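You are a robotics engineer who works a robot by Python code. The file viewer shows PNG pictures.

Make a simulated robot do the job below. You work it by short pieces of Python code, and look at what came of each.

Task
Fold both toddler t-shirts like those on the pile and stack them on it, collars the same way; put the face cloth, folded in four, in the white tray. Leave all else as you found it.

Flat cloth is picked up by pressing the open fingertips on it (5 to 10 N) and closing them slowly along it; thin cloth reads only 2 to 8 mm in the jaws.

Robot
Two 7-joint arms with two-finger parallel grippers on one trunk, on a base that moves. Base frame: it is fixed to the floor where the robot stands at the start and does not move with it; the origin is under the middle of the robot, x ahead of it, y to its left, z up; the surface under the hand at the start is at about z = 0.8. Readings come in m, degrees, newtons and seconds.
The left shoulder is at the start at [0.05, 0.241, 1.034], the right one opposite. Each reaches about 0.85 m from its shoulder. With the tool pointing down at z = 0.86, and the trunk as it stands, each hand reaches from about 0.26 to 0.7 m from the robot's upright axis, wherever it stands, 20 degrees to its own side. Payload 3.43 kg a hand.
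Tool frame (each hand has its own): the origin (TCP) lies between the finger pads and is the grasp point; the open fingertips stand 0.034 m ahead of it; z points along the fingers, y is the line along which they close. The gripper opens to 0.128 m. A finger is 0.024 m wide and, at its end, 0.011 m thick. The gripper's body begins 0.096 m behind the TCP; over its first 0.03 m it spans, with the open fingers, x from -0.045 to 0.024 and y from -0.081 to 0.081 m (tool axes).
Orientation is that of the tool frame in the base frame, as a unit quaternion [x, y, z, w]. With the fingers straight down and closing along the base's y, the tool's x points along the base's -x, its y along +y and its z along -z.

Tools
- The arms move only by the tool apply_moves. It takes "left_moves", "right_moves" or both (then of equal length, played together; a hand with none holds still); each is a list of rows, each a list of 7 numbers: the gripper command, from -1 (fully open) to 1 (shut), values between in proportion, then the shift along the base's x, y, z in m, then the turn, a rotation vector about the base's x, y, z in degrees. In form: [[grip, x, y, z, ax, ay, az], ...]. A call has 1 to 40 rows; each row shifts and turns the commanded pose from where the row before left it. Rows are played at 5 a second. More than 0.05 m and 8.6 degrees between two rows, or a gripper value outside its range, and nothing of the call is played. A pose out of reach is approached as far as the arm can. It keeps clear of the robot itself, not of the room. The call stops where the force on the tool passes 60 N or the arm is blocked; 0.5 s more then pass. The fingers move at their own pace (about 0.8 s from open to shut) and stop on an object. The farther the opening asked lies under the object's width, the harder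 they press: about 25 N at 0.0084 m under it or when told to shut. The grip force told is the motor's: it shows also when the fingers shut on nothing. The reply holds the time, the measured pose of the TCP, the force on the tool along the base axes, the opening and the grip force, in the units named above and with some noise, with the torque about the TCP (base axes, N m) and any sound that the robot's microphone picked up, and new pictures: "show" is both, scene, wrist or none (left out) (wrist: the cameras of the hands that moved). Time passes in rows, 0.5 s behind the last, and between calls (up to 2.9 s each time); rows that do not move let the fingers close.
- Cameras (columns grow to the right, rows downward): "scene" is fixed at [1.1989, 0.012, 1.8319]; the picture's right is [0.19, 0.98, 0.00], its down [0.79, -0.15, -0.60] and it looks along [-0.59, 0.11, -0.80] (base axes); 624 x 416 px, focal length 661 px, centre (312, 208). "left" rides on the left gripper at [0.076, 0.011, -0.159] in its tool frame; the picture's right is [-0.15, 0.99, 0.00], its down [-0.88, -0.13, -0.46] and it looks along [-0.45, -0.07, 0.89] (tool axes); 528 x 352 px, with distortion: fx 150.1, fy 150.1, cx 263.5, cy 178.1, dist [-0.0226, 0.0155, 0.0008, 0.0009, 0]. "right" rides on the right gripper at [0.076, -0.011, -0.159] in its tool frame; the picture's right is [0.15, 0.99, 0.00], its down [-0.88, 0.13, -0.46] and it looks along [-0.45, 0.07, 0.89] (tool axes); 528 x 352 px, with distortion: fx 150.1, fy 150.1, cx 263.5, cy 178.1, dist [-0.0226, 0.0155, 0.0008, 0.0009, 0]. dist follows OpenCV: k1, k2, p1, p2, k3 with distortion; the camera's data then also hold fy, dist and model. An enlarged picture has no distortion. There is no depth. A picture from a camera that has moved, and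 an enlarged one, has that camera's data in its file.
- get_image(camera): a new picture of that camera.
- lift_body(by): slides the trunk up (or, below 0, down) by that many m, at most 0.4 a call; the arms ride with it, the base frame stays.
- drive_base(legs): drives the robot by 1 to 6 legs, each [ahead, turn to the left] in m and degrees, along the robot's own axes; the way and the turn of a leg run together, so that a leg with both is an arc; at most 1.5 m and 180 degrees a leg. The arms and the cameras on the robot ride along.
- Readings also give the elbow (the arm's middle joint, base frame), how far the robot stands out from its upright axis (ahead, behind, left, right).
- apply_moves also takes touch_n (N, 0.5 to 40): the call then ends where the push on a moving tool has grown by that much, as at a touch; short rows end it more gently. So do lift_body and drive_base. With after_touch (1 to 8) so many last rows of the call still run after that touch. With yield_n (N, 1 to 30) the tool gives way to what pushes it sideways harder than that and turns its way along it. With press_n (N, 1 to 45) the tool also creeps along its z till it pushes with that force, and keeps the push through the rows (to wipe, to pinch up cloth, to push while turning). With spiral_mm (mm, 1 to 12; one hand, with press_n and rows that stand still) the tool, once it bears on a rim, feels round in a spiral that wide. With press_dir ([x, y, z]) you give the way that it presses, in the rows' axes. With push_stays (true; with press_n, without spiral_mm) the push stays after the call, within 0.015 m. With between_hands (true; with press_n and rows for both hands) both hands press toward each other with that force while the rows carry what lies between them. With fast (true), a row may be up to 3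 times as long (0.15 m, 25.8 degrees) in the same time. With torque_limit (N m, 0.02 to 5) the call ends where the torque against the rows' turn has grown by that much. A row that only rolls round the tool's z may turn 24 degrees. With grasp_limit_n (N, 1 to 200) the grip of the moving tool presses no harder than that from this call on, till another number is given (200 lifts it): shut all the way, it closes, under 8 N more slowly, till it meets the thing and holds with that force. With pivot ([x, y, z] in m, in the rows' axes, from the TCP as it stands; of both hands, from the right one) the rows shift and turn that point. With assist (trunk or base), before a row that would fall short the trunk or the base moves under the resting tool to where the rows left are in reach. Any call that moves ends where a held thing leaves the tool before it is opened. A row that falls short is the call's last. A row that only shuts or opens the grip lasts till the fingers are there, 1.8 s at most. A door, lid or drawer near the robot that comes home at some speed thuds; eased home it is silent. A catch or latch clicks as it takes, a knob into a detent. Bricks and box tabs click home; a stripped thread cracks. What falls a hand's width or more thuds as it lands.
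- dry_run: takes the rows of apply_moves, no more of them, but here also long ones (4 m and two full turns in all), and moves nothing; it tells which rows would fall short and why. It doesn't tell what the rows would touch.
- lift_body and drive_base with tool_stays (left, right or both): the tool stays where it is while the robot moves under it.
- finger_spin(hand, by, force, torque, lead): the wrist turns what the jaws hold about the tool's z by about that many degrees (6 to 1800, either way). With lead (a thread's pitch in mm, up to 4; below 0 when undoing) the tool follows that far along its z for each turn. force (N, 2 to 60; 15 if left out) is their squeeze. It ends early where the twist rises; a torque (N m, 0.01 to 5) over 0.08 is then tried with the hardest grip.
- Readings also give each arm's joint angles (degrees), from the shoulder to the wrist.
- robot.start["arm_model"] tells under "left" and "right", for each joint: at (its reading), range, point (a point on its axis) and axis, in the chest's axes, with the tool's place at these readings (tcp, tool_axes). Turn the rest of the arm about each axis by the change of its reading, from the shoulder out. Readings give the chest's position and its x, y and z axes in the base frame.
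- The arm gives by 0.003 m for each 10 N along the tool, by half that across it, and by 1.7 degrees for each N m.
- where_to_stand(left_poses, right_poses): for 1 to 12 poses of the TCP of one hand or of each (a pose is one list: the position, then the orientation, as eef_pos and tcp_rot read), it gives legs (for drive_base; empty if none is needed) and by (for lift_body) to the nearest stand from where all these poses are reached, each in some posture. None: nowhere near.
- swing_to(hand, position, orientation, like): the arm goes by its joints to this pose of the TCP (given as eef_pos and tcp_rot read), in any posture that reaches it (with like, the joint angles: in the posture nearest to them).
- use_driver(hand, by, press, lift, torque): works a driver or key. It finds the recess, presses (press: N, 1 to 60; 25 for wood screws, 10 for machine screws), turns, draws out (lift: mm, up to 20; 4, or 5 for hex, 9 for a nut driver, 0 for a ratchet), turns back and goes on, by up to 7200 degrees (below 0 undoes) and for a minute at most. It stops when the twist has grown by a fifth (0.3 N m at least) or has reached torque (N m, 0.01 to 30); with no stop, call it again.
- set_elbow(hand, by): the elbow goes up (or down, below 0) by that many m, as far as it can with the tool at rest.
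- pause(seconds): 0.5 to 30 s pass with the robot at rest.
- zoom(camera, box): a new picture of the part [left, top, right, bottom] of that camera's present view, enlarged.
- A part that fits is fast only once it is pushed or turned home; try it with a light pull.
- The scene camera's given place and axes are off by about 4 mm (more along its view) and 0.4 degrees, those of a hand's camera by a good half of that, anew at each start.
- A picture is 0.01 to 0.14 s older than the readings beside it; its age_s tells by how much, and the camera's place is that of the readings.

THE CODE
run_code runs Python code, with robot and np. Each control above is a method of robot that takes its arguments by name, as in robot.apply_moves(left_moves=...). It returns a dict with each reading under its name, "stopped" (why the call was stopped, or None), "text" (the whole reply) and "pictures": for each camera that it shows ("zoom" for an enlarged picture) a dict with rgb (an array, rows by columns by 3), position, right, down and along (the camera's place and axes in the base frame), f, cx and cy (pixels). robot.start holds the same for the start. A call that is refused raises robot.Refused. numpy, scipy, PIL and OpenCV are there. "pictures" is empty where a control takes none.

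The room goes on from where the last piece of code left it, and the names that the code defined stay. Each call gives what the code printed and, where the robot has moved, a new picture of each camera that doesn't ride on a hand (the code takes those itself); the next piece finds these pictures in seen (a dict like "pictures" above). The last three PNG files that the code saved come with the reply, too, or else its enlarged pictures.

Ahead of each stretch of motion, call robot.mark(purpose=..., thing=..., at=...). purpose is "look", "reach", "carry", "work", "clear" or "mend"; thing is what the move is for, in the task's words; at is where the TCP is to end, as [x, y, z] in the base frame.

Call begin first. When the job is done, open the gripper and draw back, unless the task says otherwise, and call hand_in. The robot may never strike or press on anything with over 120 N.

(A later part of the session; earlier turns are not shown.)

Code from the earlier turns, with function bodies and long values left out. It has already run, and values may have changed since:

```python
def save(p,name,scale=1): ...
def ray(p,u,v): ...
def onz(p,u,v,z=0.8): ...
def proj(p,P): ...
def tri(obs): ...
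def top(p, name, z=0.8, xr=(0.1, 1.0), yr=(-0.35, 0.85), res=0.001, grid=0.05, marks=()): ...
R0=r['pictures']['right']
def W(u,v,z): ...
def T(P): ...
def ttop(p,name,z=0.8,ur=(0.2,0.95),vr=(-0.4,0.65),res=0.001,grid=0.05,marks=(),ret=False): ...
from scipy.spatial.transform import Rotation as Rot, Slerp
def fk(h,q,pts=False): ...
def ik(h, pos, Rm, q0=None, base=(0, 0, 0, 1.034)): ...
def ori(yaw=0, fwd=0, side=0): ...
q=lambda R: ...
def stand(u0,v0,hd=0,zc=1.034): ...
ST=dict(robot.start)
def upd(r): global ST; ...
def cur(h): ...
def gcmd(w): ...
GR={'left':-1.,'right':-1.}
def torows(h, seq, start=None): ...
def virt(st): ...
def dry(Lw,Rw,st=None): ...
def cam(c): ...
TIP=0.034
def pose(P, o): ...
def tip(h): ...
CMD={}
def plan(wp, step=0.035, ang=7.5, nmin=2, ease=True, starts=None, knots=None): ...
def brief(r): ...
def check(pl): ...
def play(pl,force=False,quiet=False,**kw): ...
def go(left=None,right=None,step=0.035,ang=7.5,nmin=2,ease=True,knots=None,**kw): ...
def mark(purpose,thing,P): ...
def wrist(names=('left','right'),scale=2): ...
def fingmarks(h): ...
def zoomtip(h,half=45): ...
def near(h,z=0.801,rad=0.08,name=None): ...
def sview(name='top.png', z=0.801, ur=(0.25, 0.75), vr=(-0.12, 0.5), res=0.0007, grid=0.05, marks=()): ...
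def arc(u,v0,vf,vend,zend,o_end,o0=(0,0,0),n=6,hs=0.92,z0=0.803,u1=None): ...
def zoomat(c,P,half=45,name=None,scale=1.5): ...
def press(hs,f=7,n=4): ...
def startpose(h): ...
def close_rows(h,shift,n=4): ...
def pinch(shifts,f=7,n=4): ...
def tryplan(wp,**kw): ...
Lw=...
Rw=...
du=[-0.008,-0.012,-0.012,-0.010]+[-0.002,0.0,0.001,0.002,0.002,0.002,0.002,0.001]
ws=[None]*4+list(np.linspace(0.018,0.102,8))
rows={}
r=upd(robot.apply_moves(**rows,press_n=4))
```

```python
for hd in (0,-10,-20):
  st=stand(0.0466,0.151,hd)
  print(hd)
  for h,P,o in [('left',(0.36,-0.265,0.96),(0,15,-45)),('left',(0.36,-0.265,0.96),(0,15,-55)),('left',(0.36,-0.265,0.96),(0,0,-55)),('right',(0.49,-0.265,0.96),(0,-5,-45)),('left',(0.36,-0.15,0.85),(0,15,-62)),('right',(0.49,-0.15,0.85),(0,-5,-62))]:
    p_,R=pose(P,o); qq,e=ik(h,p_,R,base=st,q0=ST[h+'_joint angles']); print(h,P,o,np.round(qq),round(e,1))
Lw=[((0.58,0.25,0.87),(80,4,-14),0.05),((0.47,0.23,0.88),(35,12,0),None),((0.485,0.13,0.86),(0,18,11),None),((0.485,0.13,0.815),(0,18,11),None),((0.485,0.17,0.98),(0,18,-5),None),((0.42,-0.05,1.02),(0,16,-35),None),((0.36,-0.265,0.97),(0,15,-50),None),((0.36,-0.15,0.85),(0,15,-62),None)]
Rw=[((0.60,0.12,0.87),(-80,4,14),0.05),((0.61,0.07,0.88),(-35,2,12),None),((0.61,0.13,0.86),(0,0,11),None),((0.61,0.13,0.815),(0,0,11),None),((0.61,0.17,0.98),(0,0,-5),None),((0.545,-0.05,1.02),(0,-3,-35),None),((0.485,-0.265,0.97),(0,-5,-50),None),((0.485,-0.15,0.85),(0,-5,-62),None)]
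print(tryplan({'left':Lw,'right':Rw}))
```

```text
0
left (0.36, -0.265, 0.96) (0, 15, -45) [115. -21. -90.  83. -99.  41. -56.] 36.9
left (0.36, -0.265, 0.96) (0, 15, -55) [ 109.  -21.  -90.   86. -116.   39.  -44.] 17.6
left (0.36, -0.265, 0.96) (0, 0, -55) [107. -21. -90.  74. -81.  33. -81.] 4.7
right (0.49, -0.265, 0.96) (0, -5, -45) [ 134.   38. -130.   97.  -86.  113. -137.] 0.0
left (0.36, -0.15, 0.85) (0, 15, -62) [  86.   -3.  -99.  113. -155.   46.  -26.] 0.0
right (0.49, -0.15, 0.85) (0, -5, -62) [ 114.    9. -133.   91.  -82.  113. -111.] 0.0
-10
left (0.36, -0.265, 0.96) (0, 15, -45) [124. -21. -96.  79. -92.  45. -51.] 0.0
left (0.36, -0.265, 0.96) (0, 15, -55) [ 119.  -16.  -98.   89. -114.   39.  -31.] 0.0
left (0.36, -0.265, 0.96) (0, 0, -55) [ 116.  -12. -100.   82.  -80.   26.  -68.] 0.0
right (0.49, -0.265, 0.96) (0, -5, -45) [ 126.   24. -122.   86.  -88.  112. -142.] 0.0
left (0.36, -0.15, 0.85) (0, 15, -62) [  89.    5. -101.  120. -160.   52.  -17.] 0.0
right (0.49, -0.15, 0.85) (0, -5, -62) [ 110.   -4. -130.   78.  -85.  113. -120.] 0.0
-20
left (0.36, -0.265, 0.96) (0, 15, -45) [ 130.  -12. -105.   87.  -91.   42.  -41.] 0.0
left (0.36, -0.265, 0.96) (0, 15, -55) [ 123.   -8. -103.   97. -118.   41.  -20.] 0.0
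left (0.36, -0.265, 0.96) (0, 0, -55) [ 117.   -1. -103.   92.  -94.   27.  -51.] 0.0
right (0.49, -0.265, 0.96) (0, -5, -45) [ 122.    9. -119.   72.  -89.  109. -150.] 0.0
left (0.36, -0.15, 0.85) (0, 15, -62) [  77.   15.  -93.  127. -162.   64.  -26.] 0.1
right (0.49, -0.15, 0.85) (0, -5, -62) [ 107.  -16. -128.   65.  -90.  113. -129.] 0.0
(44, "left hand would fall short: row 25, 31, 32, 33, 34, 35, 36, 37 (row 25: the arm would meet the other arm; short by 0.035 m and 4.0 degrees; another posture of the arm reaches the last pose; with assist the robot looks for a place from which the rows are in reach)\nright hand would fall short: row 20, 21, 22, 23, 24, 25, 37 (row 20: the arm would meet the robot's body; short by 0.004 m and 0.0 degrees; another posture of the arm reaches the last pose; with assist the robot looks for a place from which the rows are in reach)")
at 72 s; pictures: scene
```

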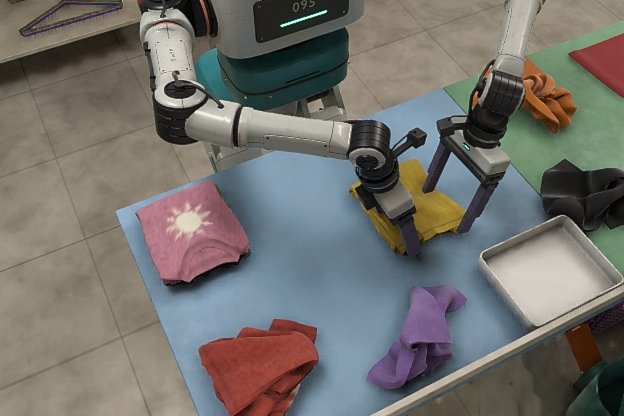

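```python
def vtry(wp,st,**kw):
    # dry run of a waypoint list as if from stand st (first waypoint is reached by a straight line from the present pose)
    f=virt(st); w2={}
    for h,w in wp.items():
        o=[]
        for P,oo,g in w:
            P2,R2=f(W(*P),oo if isinstance(oo,np.ndarray) else ori(*oo)); o.append((tuple(T(P2)),R2,g))
        w2[h]=o
    return tryplan(w2,**kw)
def short(t):
    import re
    return re.sub(r'; with assist[^)]*','',t[1]).replace('(1 is at the shoulder)','')+' n=%d'%t[0]
ve=-0.03
for hd in(-25,-35,-45):
    st=stand(0.0466,0.151,hd)
    Lw=[((0.62,ve+0.1,0.9),(20,0,0),0.05),((0.61,ve,0.815),(0,0,11),None),((0.61,ve+0.03,0.98),(0,0,-5),None),((0.485,-0.265,0.97),(0,-5,-35),None),((0.485,-0.15,0.85),(0,-5,-60),None)]
    Rw=[((0.45,ve-0.05,0.9),(-20,15,5),0.05),((0.485,ve,0.815),(0,18,11),None),((0.485,ve+0.03,0.98),(0,18,-5),None),((0.36,-0.265,0.97),(0,15,-35),None),((0.36,-0.15,0.85),(0,15,-60),None)]
    print(hd,'left far',short(vtry({'left':Lw,'right':Rw},st)))
for hd in(-10,-20):
  for ve in (0.13,0.05):
    st=stand(0.0466,0.151,hd)
    Lw=[((0.47,ve+0.13,0.88),(35,12,0),None),((0.485,ve,0.815),(0,18,11),None),((0.485,ve,0.98),(0,18,0),None),((0.42,-0.1,1.0),(0,16,-25),None),((0.36,-0.265,0.97),(0,15,-45),None),((0.36,-0.15,0.85),(0,15,-55),None)]
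    Rw=[((0.61,ve-0.06,0.88),(-35,2,12),None),((0.61,ve,0.815),(0,0,11),None),((0.61,ve,0.98),(0,0,5),None),((0.545,-0.1,1.0),(0,-3,-10),None),((0.485,-0.265,0.97),(0,-5,-25),None),((0.485,-0.15,0.85),(0,-5,-45),None)]
    print(hd,ve,'right far',short(vtry({'left':Lw,'right':Rw},st)))
```

```text
-25 left far every row is in reach n=40
-35 left far every row is in reach n=42
-45 left far right hand would fall short: row 26, 27, 40 (row 26: the arm would meet the robot's body; short by 0.006 m and 3.0 degrees; the last pose is in reach with the trunk moved by -0.1 m) n=43
-10 0.13 right far left hand would fall short: row 32, 33 (row 32: the arm would meet the robot's body; short by 0.023 m and 2.0 degrees; another posture of the arm reaches the last pose)
right hand would fall short: row 20, 21 (row 20: the arm would meet the robot's body; short by 0.022 m and 1.0 degrees; another posture of the arm reaches the last pose) n=41
-10 0.05 right far left hand would fall short: row 23, 31, 32 (row 23: the arm would meet the other arm; short by 0.008 m and 3.0 degrees; another posture of the arm reaches the last pose) n=39
-20 0.13 right far left hand would fall short: row 26, 27, 28, 29 (row 26: the arm would meet the other arm; short by 0.008 m and 1.0 degrees; another posture of the arm reaches the last pose)
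right hand would fall short: row 11, 12, 13, 14, 15, 16, 17, 18, 19, 20, 21, 22, 23, 24, 25, 26, 27, 28 (row 11: the arm would meet the robot's body; short by 0.003 m and 2.0 degrees; another posture of the arm reaches the last pose) n=43
-20 0.05 right far left hand would fall short: row 21, 22, 23, 24, 33 (row 21: the arm would meet the other arm; short by 0.04 m and 2.0 degrees; another posture of the arm reaches the last pose)
right hand would fall short: row 18, 19, 20, 21, 23 (row 18: the arm would meet the robot's body; short by 0.004 m and 4.0 degrees; another posture of the arm reaches the last pose) n=40
at 72 s; pictures: scene
```

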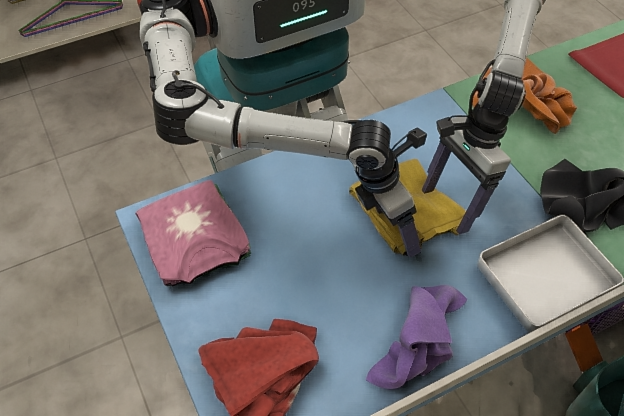

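```python
for du in (0,):
    Lw=[((0.61,0.255,0.87),(80,4,-14),0.05),((0.64,0.27,0.89),(45,8,-5),None),((0.61,0.15,0.87),(0,8,8),None),((0.61,0.13,0.815),(0,8,11),None),((0.61,0.15,0.83),(0,8,20),None),((0.59,0.20,0.92),(0,8,8),None),((0.56,0.21,1.0),(0,5,0),None)]
    Rw=[((0.59,0.125,0.87),(-80,4,14),0.05),((0.50,0.03,0.89),(-45,15,12),None),((0.48,0.11,0.87),(0,25,11),None),((0.485,0.13,0.815),(0,25,11),None),((0.485,0.15,0.83),(0,25,20),None),((0.465,0.20,0.92),(0,25,8),None),((0.435,0.21,1.0),(0,22,0),None)]
    print(short(tryplan({'left':Lw,'right':Rw})))
zz=sview(z=0.808,ur=(0.4,0.75),vr=(0.0,0.4),res=0.0005)
ttop(zoomtip('left',110),'a.png',z=0.812,ur=(0.4,0.75),vr=(0.0,0.4),res=0.0005,marks=fingmarks('left'))
ttop(zoomtip('right',110),'b.png',z=0.812,ur=(0.4,0.75),vr=(0.0,0.4),res=0.0005,marks=fingmarks('right'))
```

```text
every row is in reach n=25
at 72 s; pictures: scene, top.png, a.png, b.png
```

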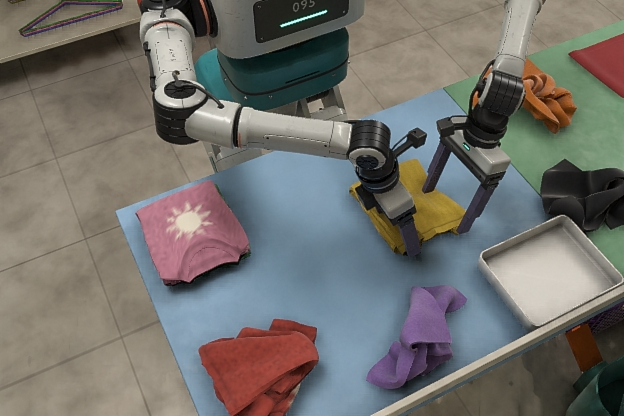

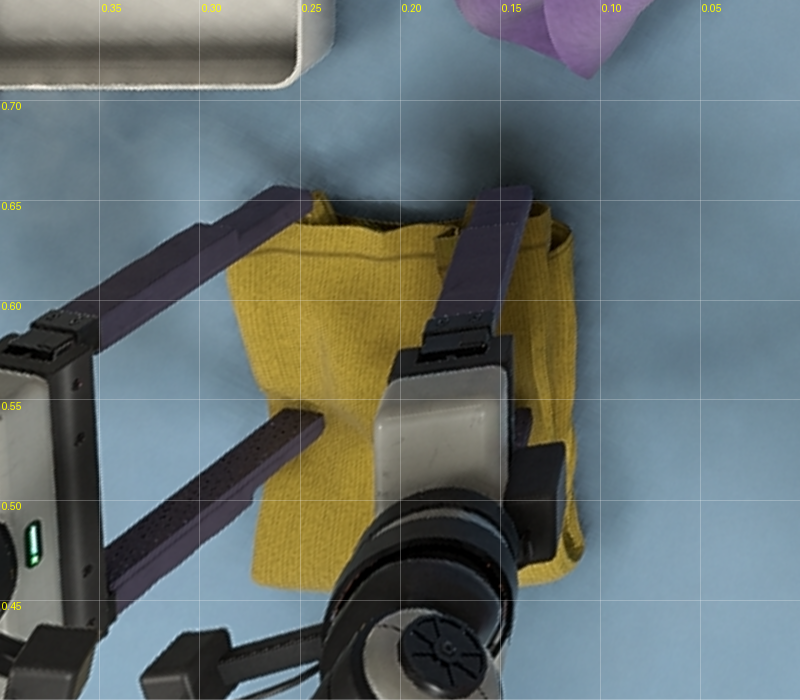

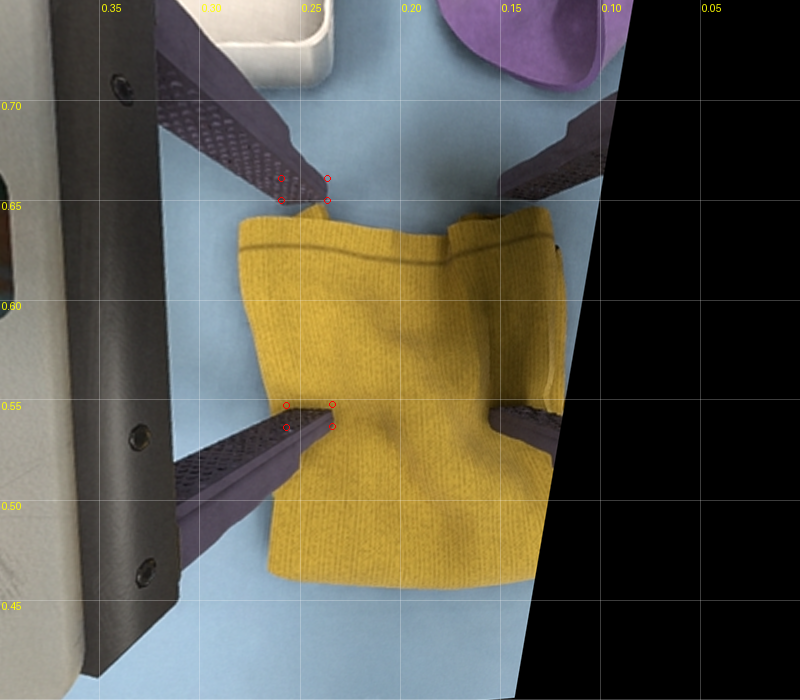

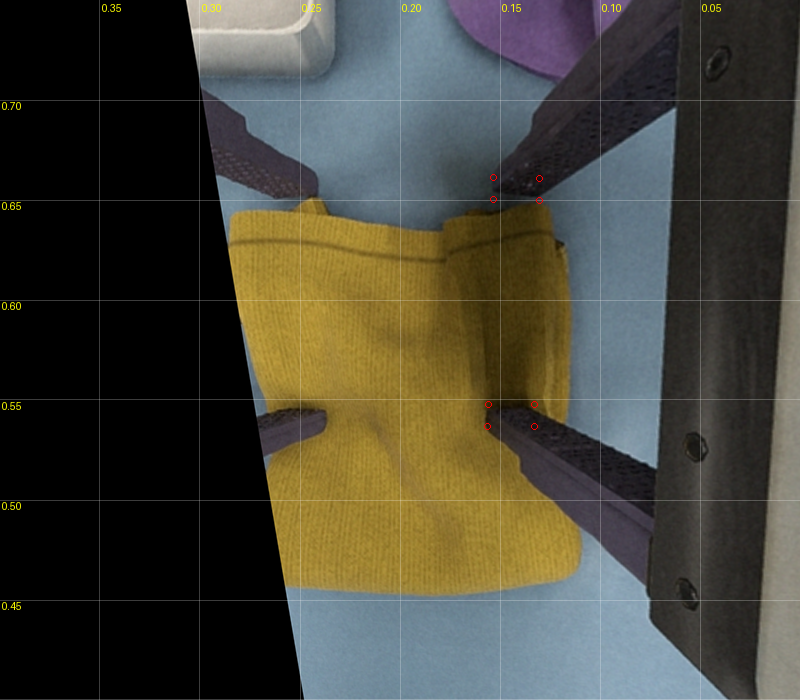

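```python
Lw=[((0.605,0.25,0.86),(85,4,-15),None),((0.635,0.27,0.885),(45,7,-5),0.06),((0.612,0.15,0.865),(0,6,8),0.045),((0.608,0.130,0.825),(0,6,10),None)]
Rw=[((0.595,0.135,0.86),(-85,4,15),None),((0.50,0.04,0.885),(-45,14,12),0.06),((0.482,0.11,0.865),(0,20,10),0.045),((0.485,0.129,0.825),(0,20,10),None)]
print(short(tryplan({'left':Lw,'right':Rw})))
mark('reach','folded yellow t-shirt, right edge',(0.485,0.129,0.808))
r=go(Lw,Rw)
near('left',z=0.808);near('right',z=0.808); zoomat('scene',(0.55,0.13,0.93),90,'z.png');
```

```text
every row is in reach n=17
t 75.8 stopped None
 left tip [0.6083 0.1304 0.8235] w 0.0464 gf 0.1 F [0.1, -0.9, 1.5] q [107, -11, -113, 47, -71, 87, -127]
 right tip [0.4866 0.1291 0.8251] w 0.0442 gf 0.1 F [-0.3, 1.2, 1.1] q [107, 27, -100, 118, -98, 72, -84] chest z 1.0341 ["left joints allow a turn about the tool's z of: [40.0, -210.0]", "right joints allow a turn about the tool's z of: [260.0, -80.0]"]
at 76 s; pictures: scene, left_near.png, right_near.png, z.png
```

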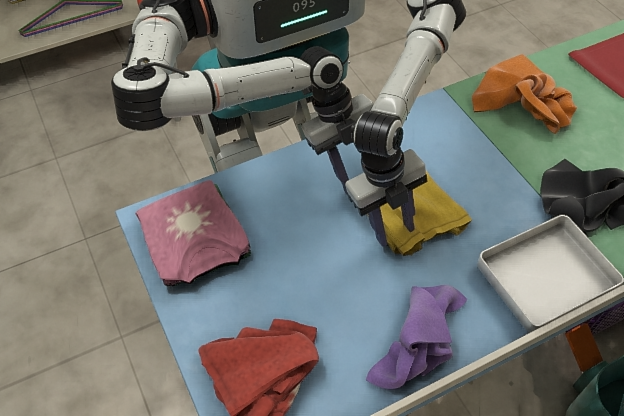

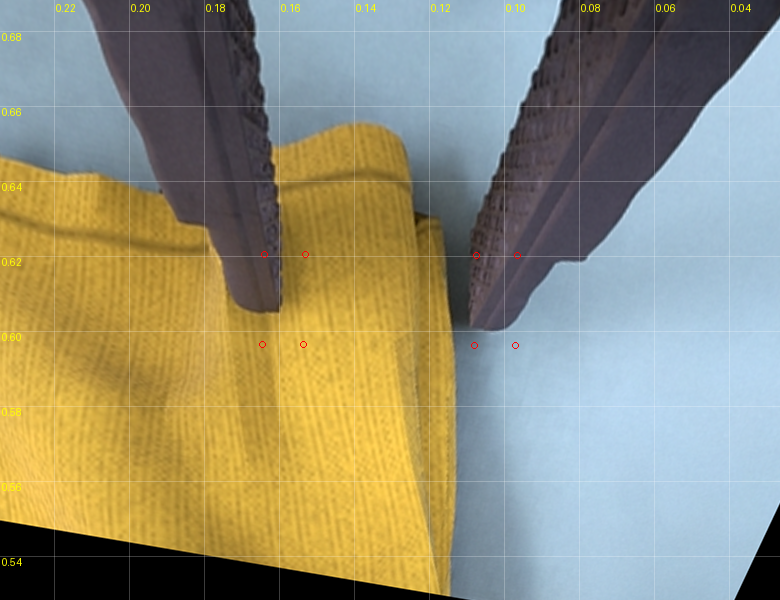

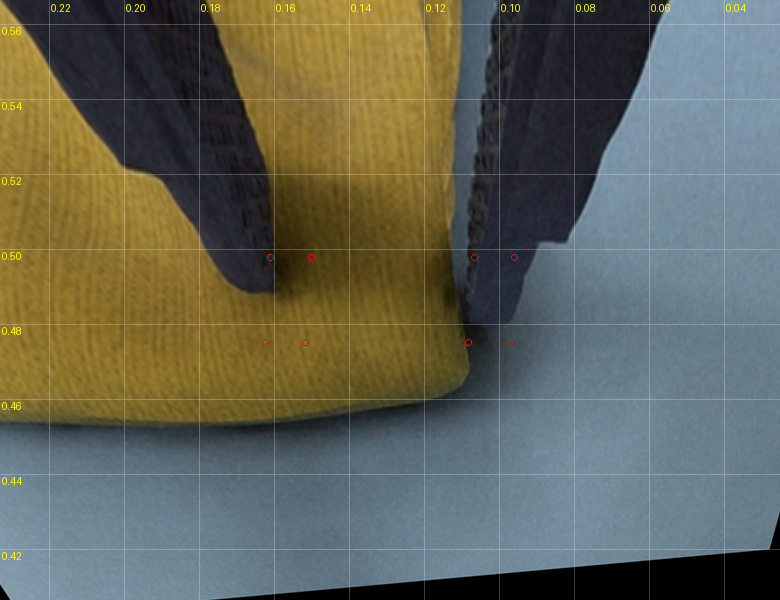

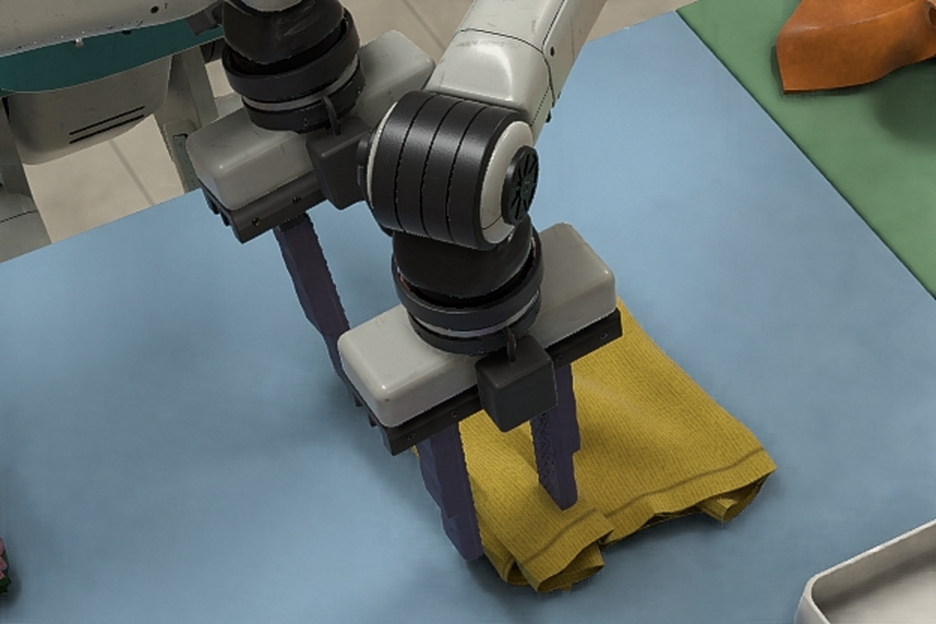

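```python
r=go([((0.608,0.132,0.811),(0,6,10),None)],[((0.487,0.126,0.814),(0,20,10),None)],step=0.012,quiet=True)
press(['left','right'],f=7,n=5)
def close_fixed(h,side,o0,o1,wf,n=4):
    # close with the finger on tool-y 'side' standing still, leaning from o0 to o1
    p0,R0_=cur(h); w0=ST[h+'_gripper_width']
    Pi=p0+R0_[:,2]*TIP+side*R0_[:,1]*w0/2
    ws=list(np.linspace(w0,max(0.0135,wf+0.004),n+1)[1:])+[wf,wf]; seq=[]
    Ra=ori(*o0)
    for i,w in enumerate(ws):
        s=min(1,(w0-w)/(w0-wf)); oo=np.array(o0)*(1-s)+np.array(o1)*s
        R=ori(*oo)@Ra.T@R0_
        lead=0.002 if i<n else (-0.001 if i==n else 0)
        seq.append((Pi-side*R[:,1]*(w/2-lead)-R[:,2]*TIP,R,gcmd(w) if i<n else 1.))
    return torows(h,seq,(p0,R0_))
rows={'left_moves':close_fixed('left',1,(0,6,10),(0,6,18),0.014),'right_moves':close_fixed('right',1,(0,20,10),(0,20,18),0.014)}
r=upd(robot.apply_moves(**rows,press_n=7)); GR['left']=GR['right']=1.; CMD.clear(); brief(r)
save(zoomtip('left',45),'left.png',1.5);save(zoomtip('right',45),'right.png',1.5); zoomat('scene',(0.58,0.16,0.82),40,'z.png');
```

```text
t 77.9 stopped None
 left tip [0.6086 0.1327 0.807 ] w 0.0464 gf 0.1 F [0.0, -1.7, 6.6] q [105, -10, -114, 49, -72, 86, -126]
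 right tip [0.4903 0.1273 0.8089] w 0.0442 gf 0.1 F [-2.4, 2.0, 4.0] q [105, 27, -101, 118, -101, 70, -84] chest z 1.0342 ["left joints allow a turn about the tool's z of: [40.0, -250.0]", "right joints allow a turn about the tool's z of: [270.0, -90.0]"]
t 79.5 stopped None
 left tip [0.6085 0.1494 0.808 ] w 0.0083 gf 18.0 F [0.3, -0.7, 6.6] q [104, -16, -117, 42, -74, 92, -128]
 right tip [0.4918 0.1431 0.8101] w 0.0070 gf 21.2 F [0.6, -1.1, 4.7] q [102, 31, -100, 120, -104, 64, -83] chest z 1.0342 ["left joints allow a turn about the tool's z of: [40.0, -140.0]", "right joints allow a turn about the tool's z of: [280.0, -90.0]"]
at 80 s; pictures: scene, left.png, right.png, z.png
```

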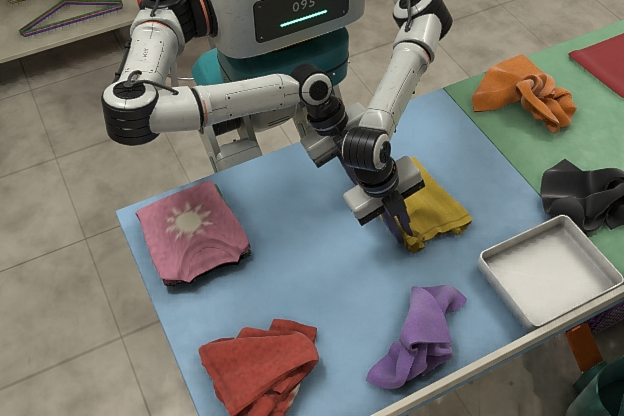

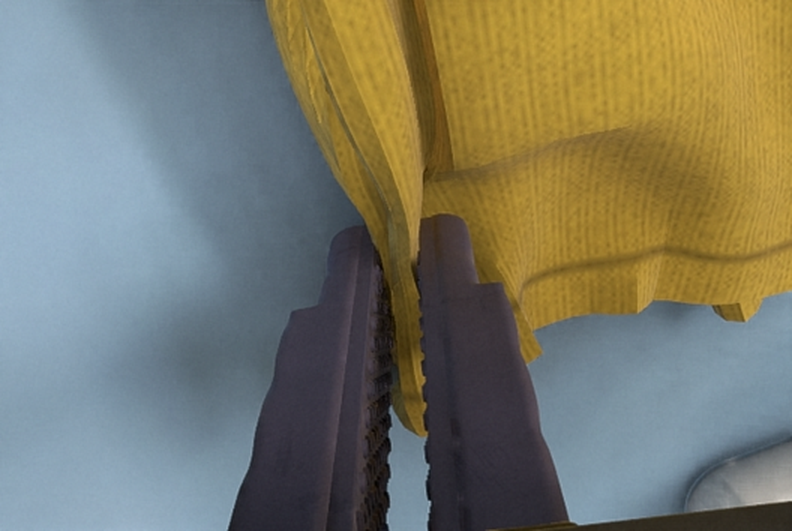

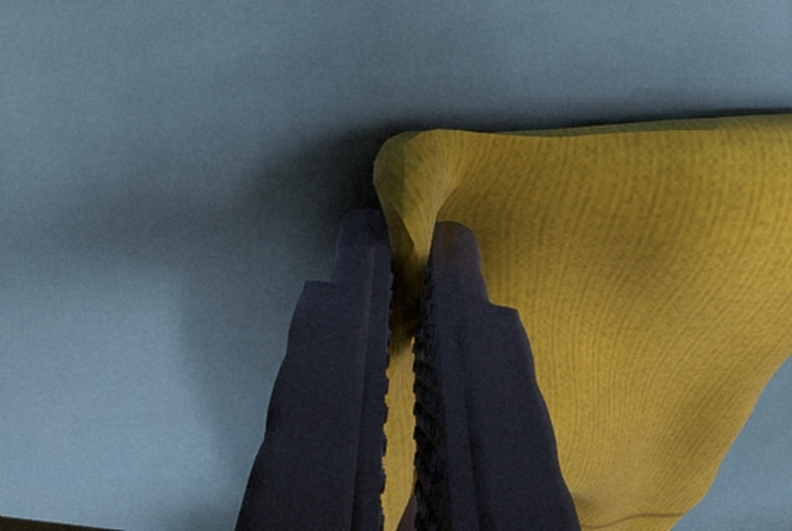

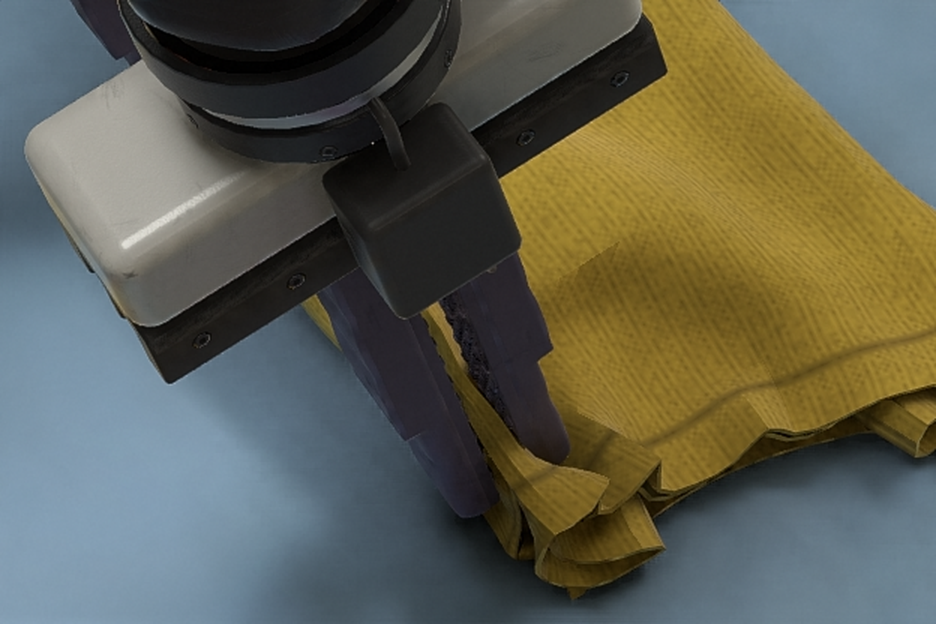

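```python
mark('carry','folded yellow t-shirt',(0.48,0.17,0.88))
r=go([((0.607,0.150,0.825),(0,6,18),None),((0.60,0.165,0.875),(0,6,14),None)],[((0.489,0.145,0.827),(0,20,18),None),((0.481,0.162,0.877),(0,20,14),None)],step=0.015)
save(zoomtip('left',70),'left.png',1.5);save(zoomtip('right',70),'right.png',1.5); zoomat('scene',(0.58,0.18,0.84),50,'z.png');
```

```text
t 81.1 stopped None
 left tip [0.6    0.1646 0.8744] w 0.0080 gf 17.2 F [-1.0, -0.3, 0.4] q [112, -8, -112, 51, -70, 94, -127]
 right tip [0.4805 0.161  0.8756] w 0.0067 gf 20.7 F [1.1, 1.7, -2.6] q [110, 24, -93, 115, -92, 74, -84] chest z 1.0341 ["left joints allow a turn about the tool's z of: [40.0, -250.0]", "right joints allow a turn about the tool's z of: [260.0, -80.0]"]
at 81 s; pictures: scene, left.png, right.png, z.png
```

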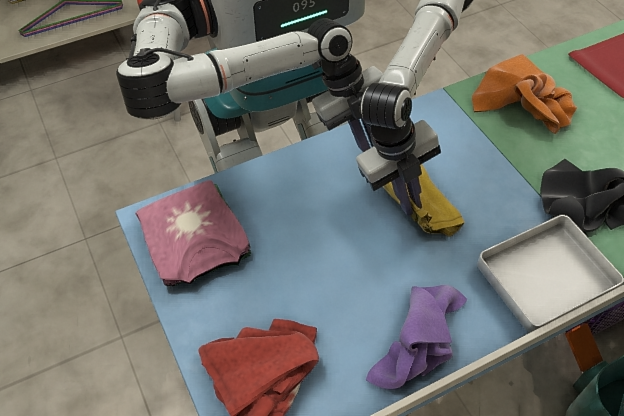

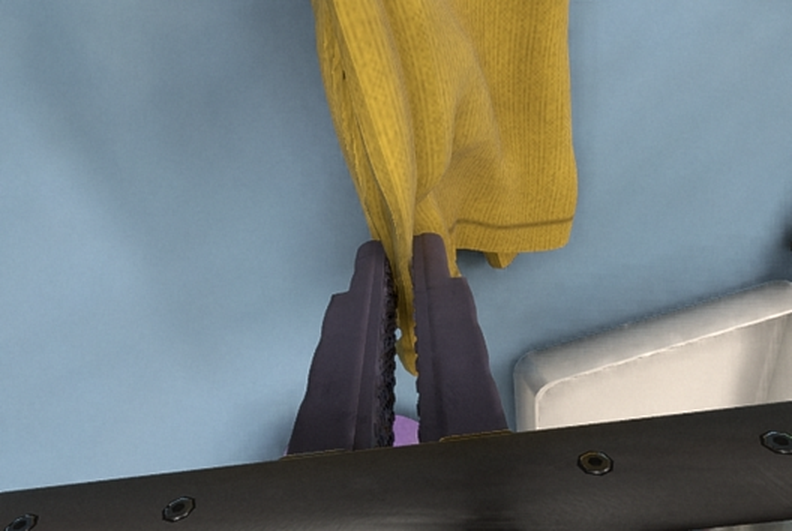

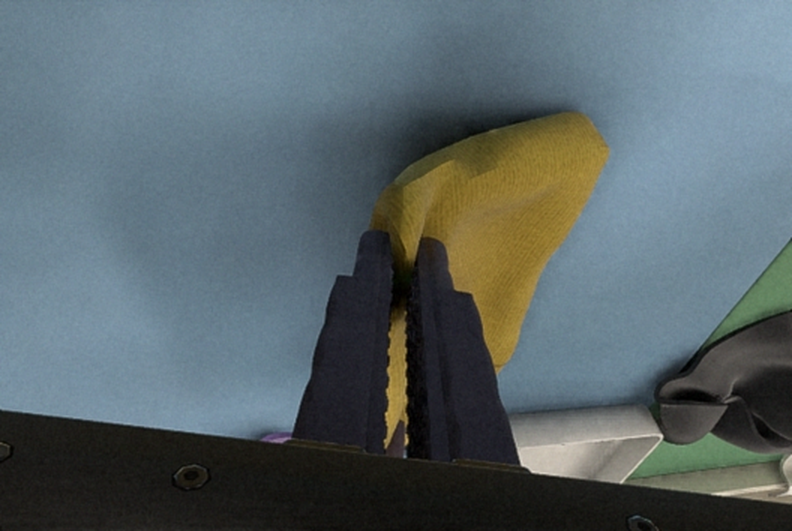

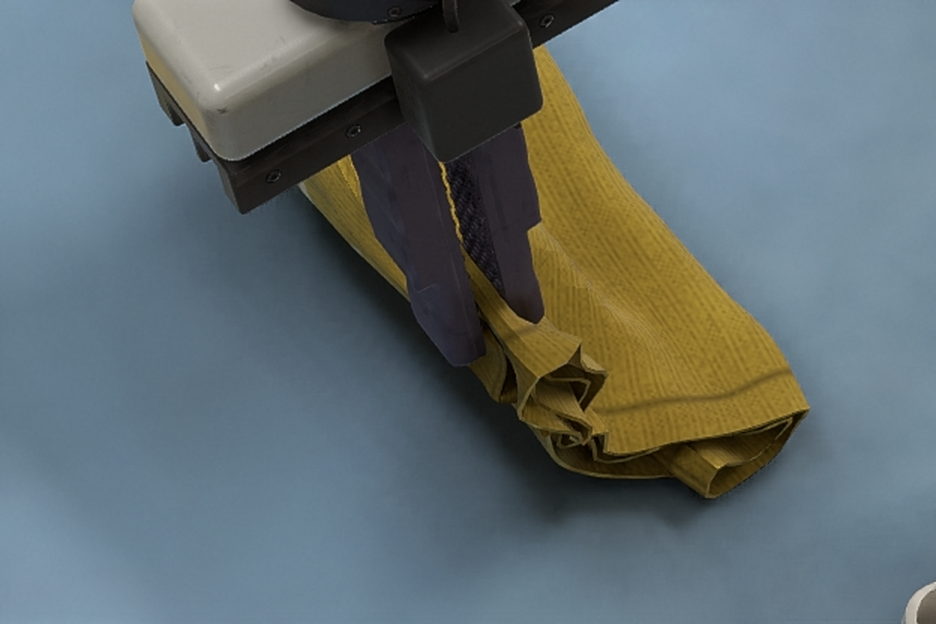

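```python
def rotw(P,o,deg,c=None):
    c=T(np.array(ST['chest position'])) if c is None else c
    Rz=Rot.from_euler('z',deg,degrees=True).as_matrix()
    P2=Rz@(np.array(P)-[c[0],c[1],0])+[c[0],c[1],0]
    return tuple(P2),Rz@(o if isinstance(o,np.ndarray) else ori(*o))
HD=28
Lh=rotw((0.492,-0.245,1.0),(0,0,-25),HD); Rh=rotw((0.372,-0.245,1.0),(0,15,-25),HD)
Lw=[((0.595,0.175,0.94),(0,6,5),None),((0.60,0.13,0.995),(8,6,-8),None),(*Lh,None)]
Rw=[((0.476,0.172,0.94),(0,20,5),None),((0.482,0.112,0.995),(8,20,-8),None),(*Rh,None)]
print(short(tryplan({'left':Lw,'right':Rw},step=0.025)))
# rest of the way, seen from the present heading
L2=[(*rotw((0.492,-0.27,0.965),(0,0,-35),HD),None),(*rotw((0.492,-0.2,0.91),(0,-3,-50),HD),None),(*rotw((0.492,-0.15,0.85),(0,-5,-60),HD),None)]
R2=[(*rotw((0.372,-0.27,0.965),(0,15,-35),HD),None),(*rotw((0.372,-0.2,0.91),(0,12,-50),HD),None),(*rotw((0.372,-0.15,0.85),(0,10,-60),HD),None)]
print(short(tryplan({'left':Lw+L2,'right':Rw+R2},step=0.025)))
```

```text
every row is in reach n=15
every row is in reach n=24
at 81 s; pictures: scene
```

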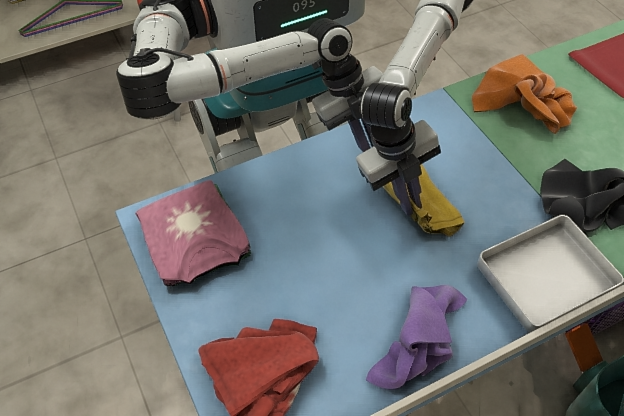

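```python
for uv in [(20,15),(75,105),(135,182)]: print('shelf foot',T(onz(R0,*uv,0.0)))
print('rails',[T(onz(R0,110,121,z_)) for z_ in (0.3,0.6,0.9)])
z1=robot.zoom(camera='right',box=[0,60,210,200])['pictures']['zoom']; save(z1,'a.png',1.5)
save(cam('right'),'r.png',2); save(cam('left'),'l.png',2)
```

```text
shelf foot [-0.31580215 -1.42968281  0.        ]
shelf foot [ 0.09883199 -1.50223253  0.        ]
shelf foot [ 0.75241732 -1.41762794  0.        ]
rails [array([ 0.23635217, -1.03600357,  0.3       ]), array([ 0.24496403, -0.74461367,  0.6       ]), array([ 0.25357589, -0.45322377,  0.9       ])]
at 81 s; pictures: a.png, r.png, l.png
```

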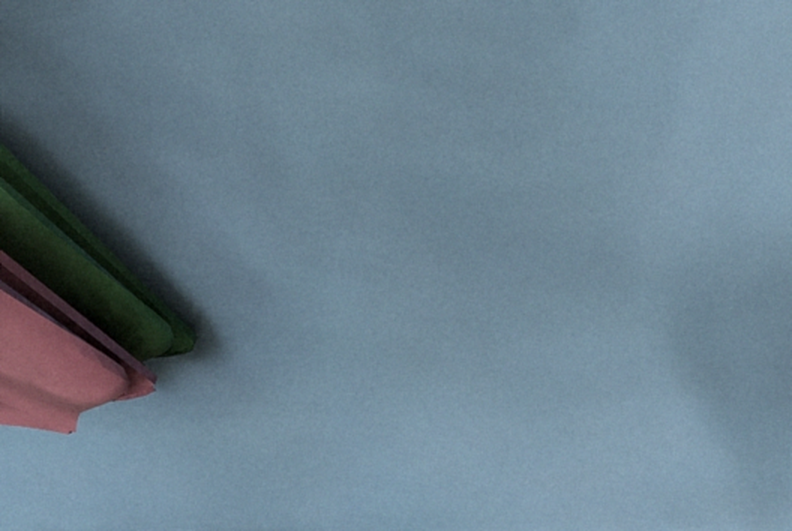

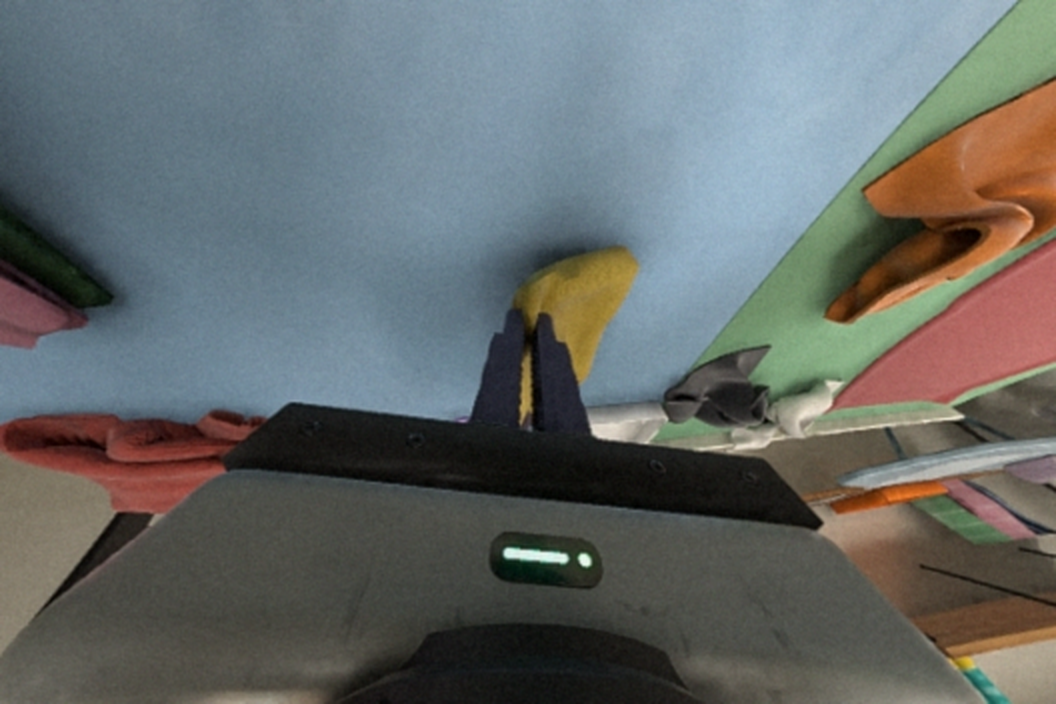

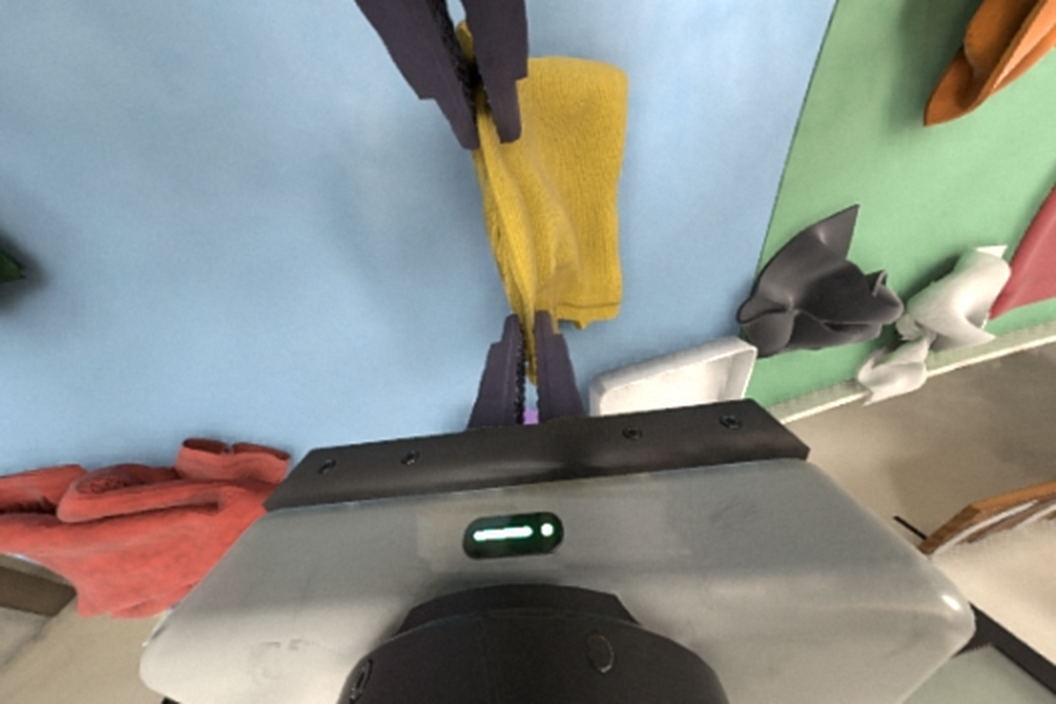

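```python
mark('carry','folded yellow t-shirt',(0.372,-0.245,1.0))
r=go(Lw,Rw,step=0.025)
r=upd(robot.drive_base(legs=[[0,-28]])); CMD.clear(); brief(r)
print(T(np.array(ST['chest position'])),ST['robot x, y, heading'])
wrist(); zoomat('scene',(0.43,-0.24,0.93),80,'z.png');
```

```text
t 84.6 stopped None
 left tip [0.6256 0.0102 0.9989] w 0.0077 gf 17.0 F [0.6, -1.7, -0.3] q [116, -10, -98, 37, -59, 79, -103]
 right tip [ 0.5188 -0.0466  0.9984] w 0.0067 gf 20.3 F [1.6, 2.3, 0.7] q [129, 37, -97, 110, -84, 101, -142] chest z 1.0339 ["left joints allow a turn about the tool's z of: [70.0, -280.0]", "right joints allow a turn about the tool's z of: [330.0, -30.0]"]
t 86.7 stopped None
 left tip [ 0.4922 -0.2447  0.9983] w 0.0077 gf 16.9 F [0.1, -2.3, -0.2] q [116, -10, -98, 38, -59, 79, -103]
 right tip [ 0.3713 -0.2454  0.9985] w 0.0067 gf 20.7 F [2.2, 0.3, -0.2] q [129, 37, -97, 110, -84, 101, -143] chest z 1.0339 
[0.04658505 0.15048911 1.0339    ] [-0.0006, 0.1542, -11.9]
at 88 s; pictures: scene, left.png, right.png, z.png
```

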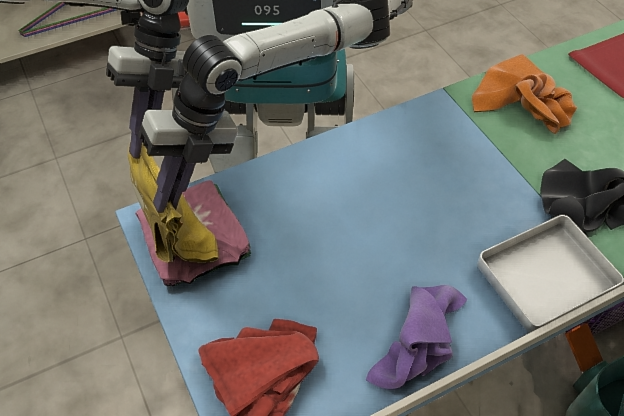

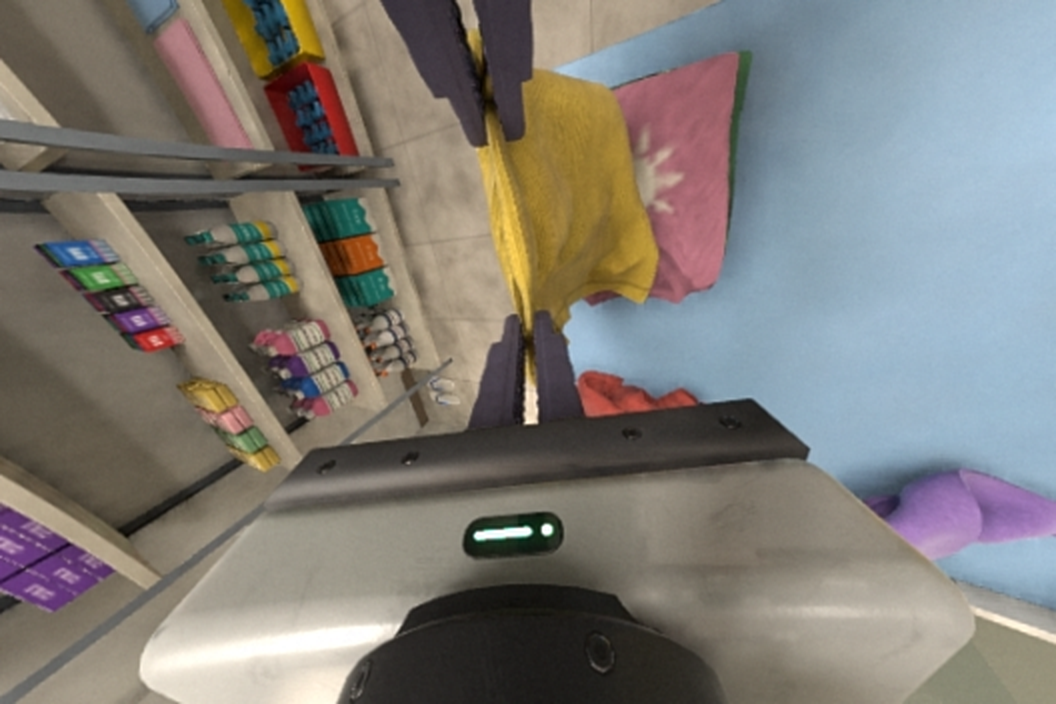

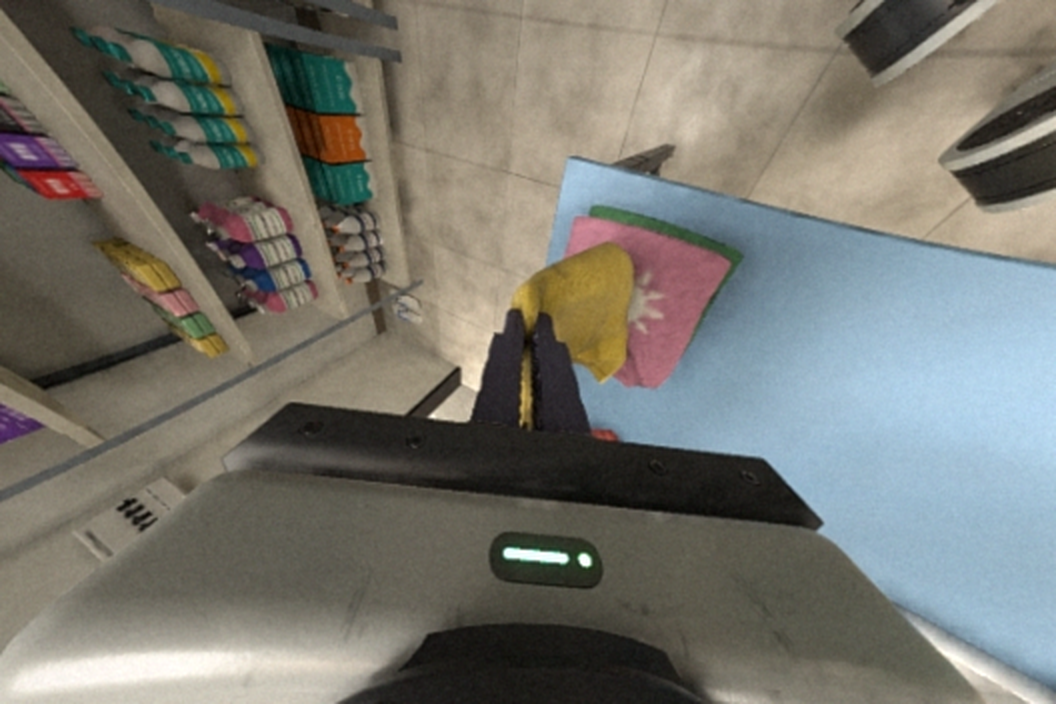

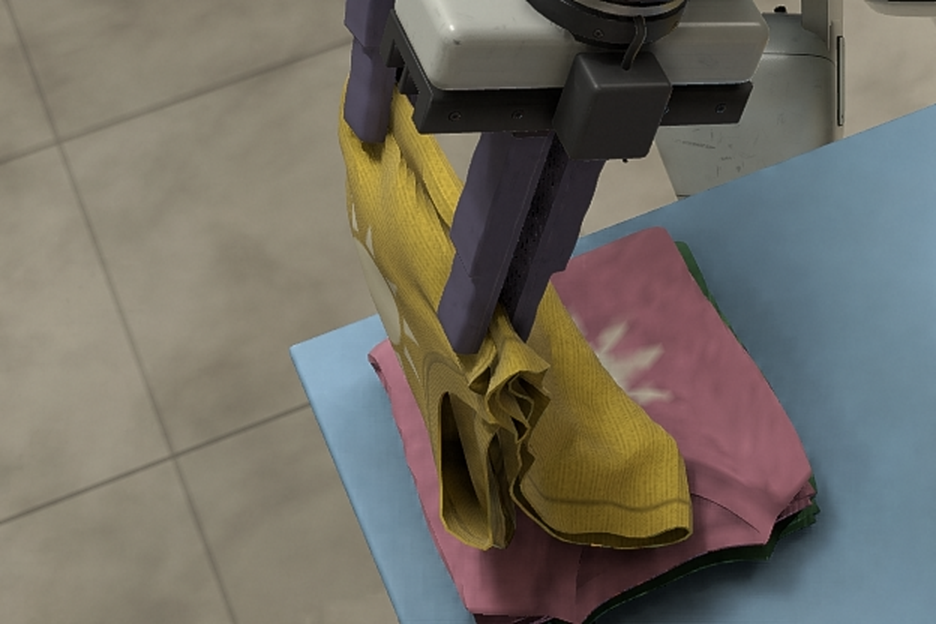

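```python
zs=zoomat('scene',(0.43,-0.24,0.93),80); Lc=cam('left'); Rc=cam('right')
def ttri(obs):
    X,e=tri(obs); return np.round(T(X),4),[tuple(x) for x in np.array(e).tolist()]
print('hem corner',ttri([(zs,691/1.5,536/1.5),(Lc,643/2,303/2),(Rc,601/2,381/2)]))
print('fold corner',ttri([(Lc,606/2,88/2),(Rc,626/2,249/2)]))
for uv in [(490,548),(443,530)]:
    print([np.round(T(onz(zs,uv[0]/1.5,uv[1]/1.5,z_)),3) for z_ in (0.86,0.88,0.9)])
save(zoomtip('left',80),'left.png',1.5);save(zoomtip('right',60),'right.png',1.5)
```

```text
hem corner (array([ 0.5259, -0.1858,  0.8444]), [(-2.0, 0.9), (-0.2, -0.1), (0.6, 0.4)])
fold corner (array([ 0.345 , -0.2148,  0.8653]), [(0.0, -0.0), (-0.0, 0.0)])
[array([ 0.501, -0.268,  0.86 ]), array([ 0.515, -0.269,  0.88 ]), array([ 0.528, -0.27 ,  0.9  ])]
[array([ 0.483, -0.284,  0.86 ]), array([ 0.497, -0.284,  0.88 ]), array([ 0.511, -0.285,  0.9  ])]
at 88 s; pictures: left.png, right.png
```

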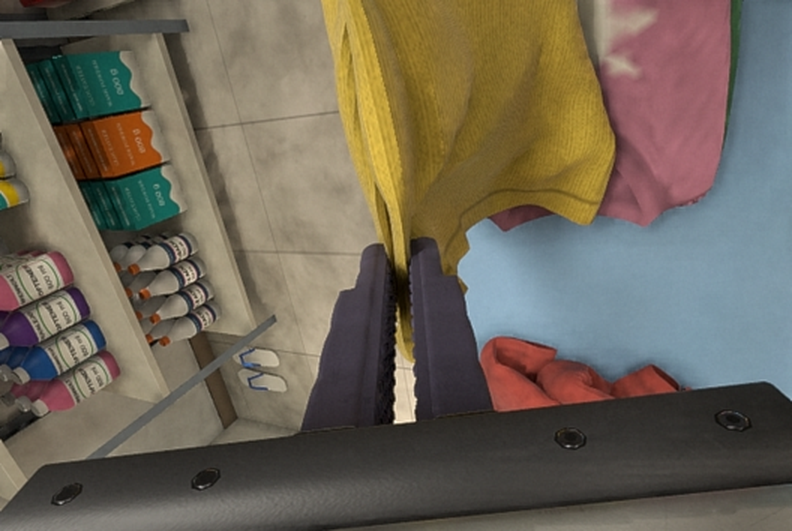

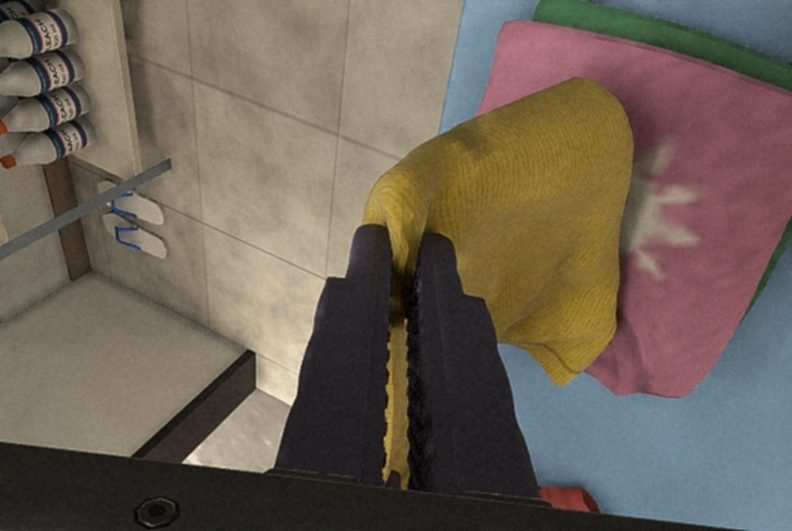

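```python
def both(vz):
    Lw=[((0.490,v_,z_),(0,-2,s_),None) for v_,z_,s_ in vz]; Rw=[((0.369,v_,z_),(0,13,s_),None) for v_,z_,s_ in vz]
    return Lw,Rw
Lw,Rw=both([(-0.30,0.998,-40),(-0.345,0.985,-50),(-0.335,0.965,-50),(-0.29,0.96,-50),(-0.255,0.955,-50)])
L2,R2=both([(-0.22,0.925,-54),(-0.18,0.88,-58),(-0.155,0.85,-62)])
print(short(tryplan({'left':Lw+L2,'right':Rw+R2},step=0.02)))
```

```text
every row is in reach n=21
at 88 s; pictures: scene
```

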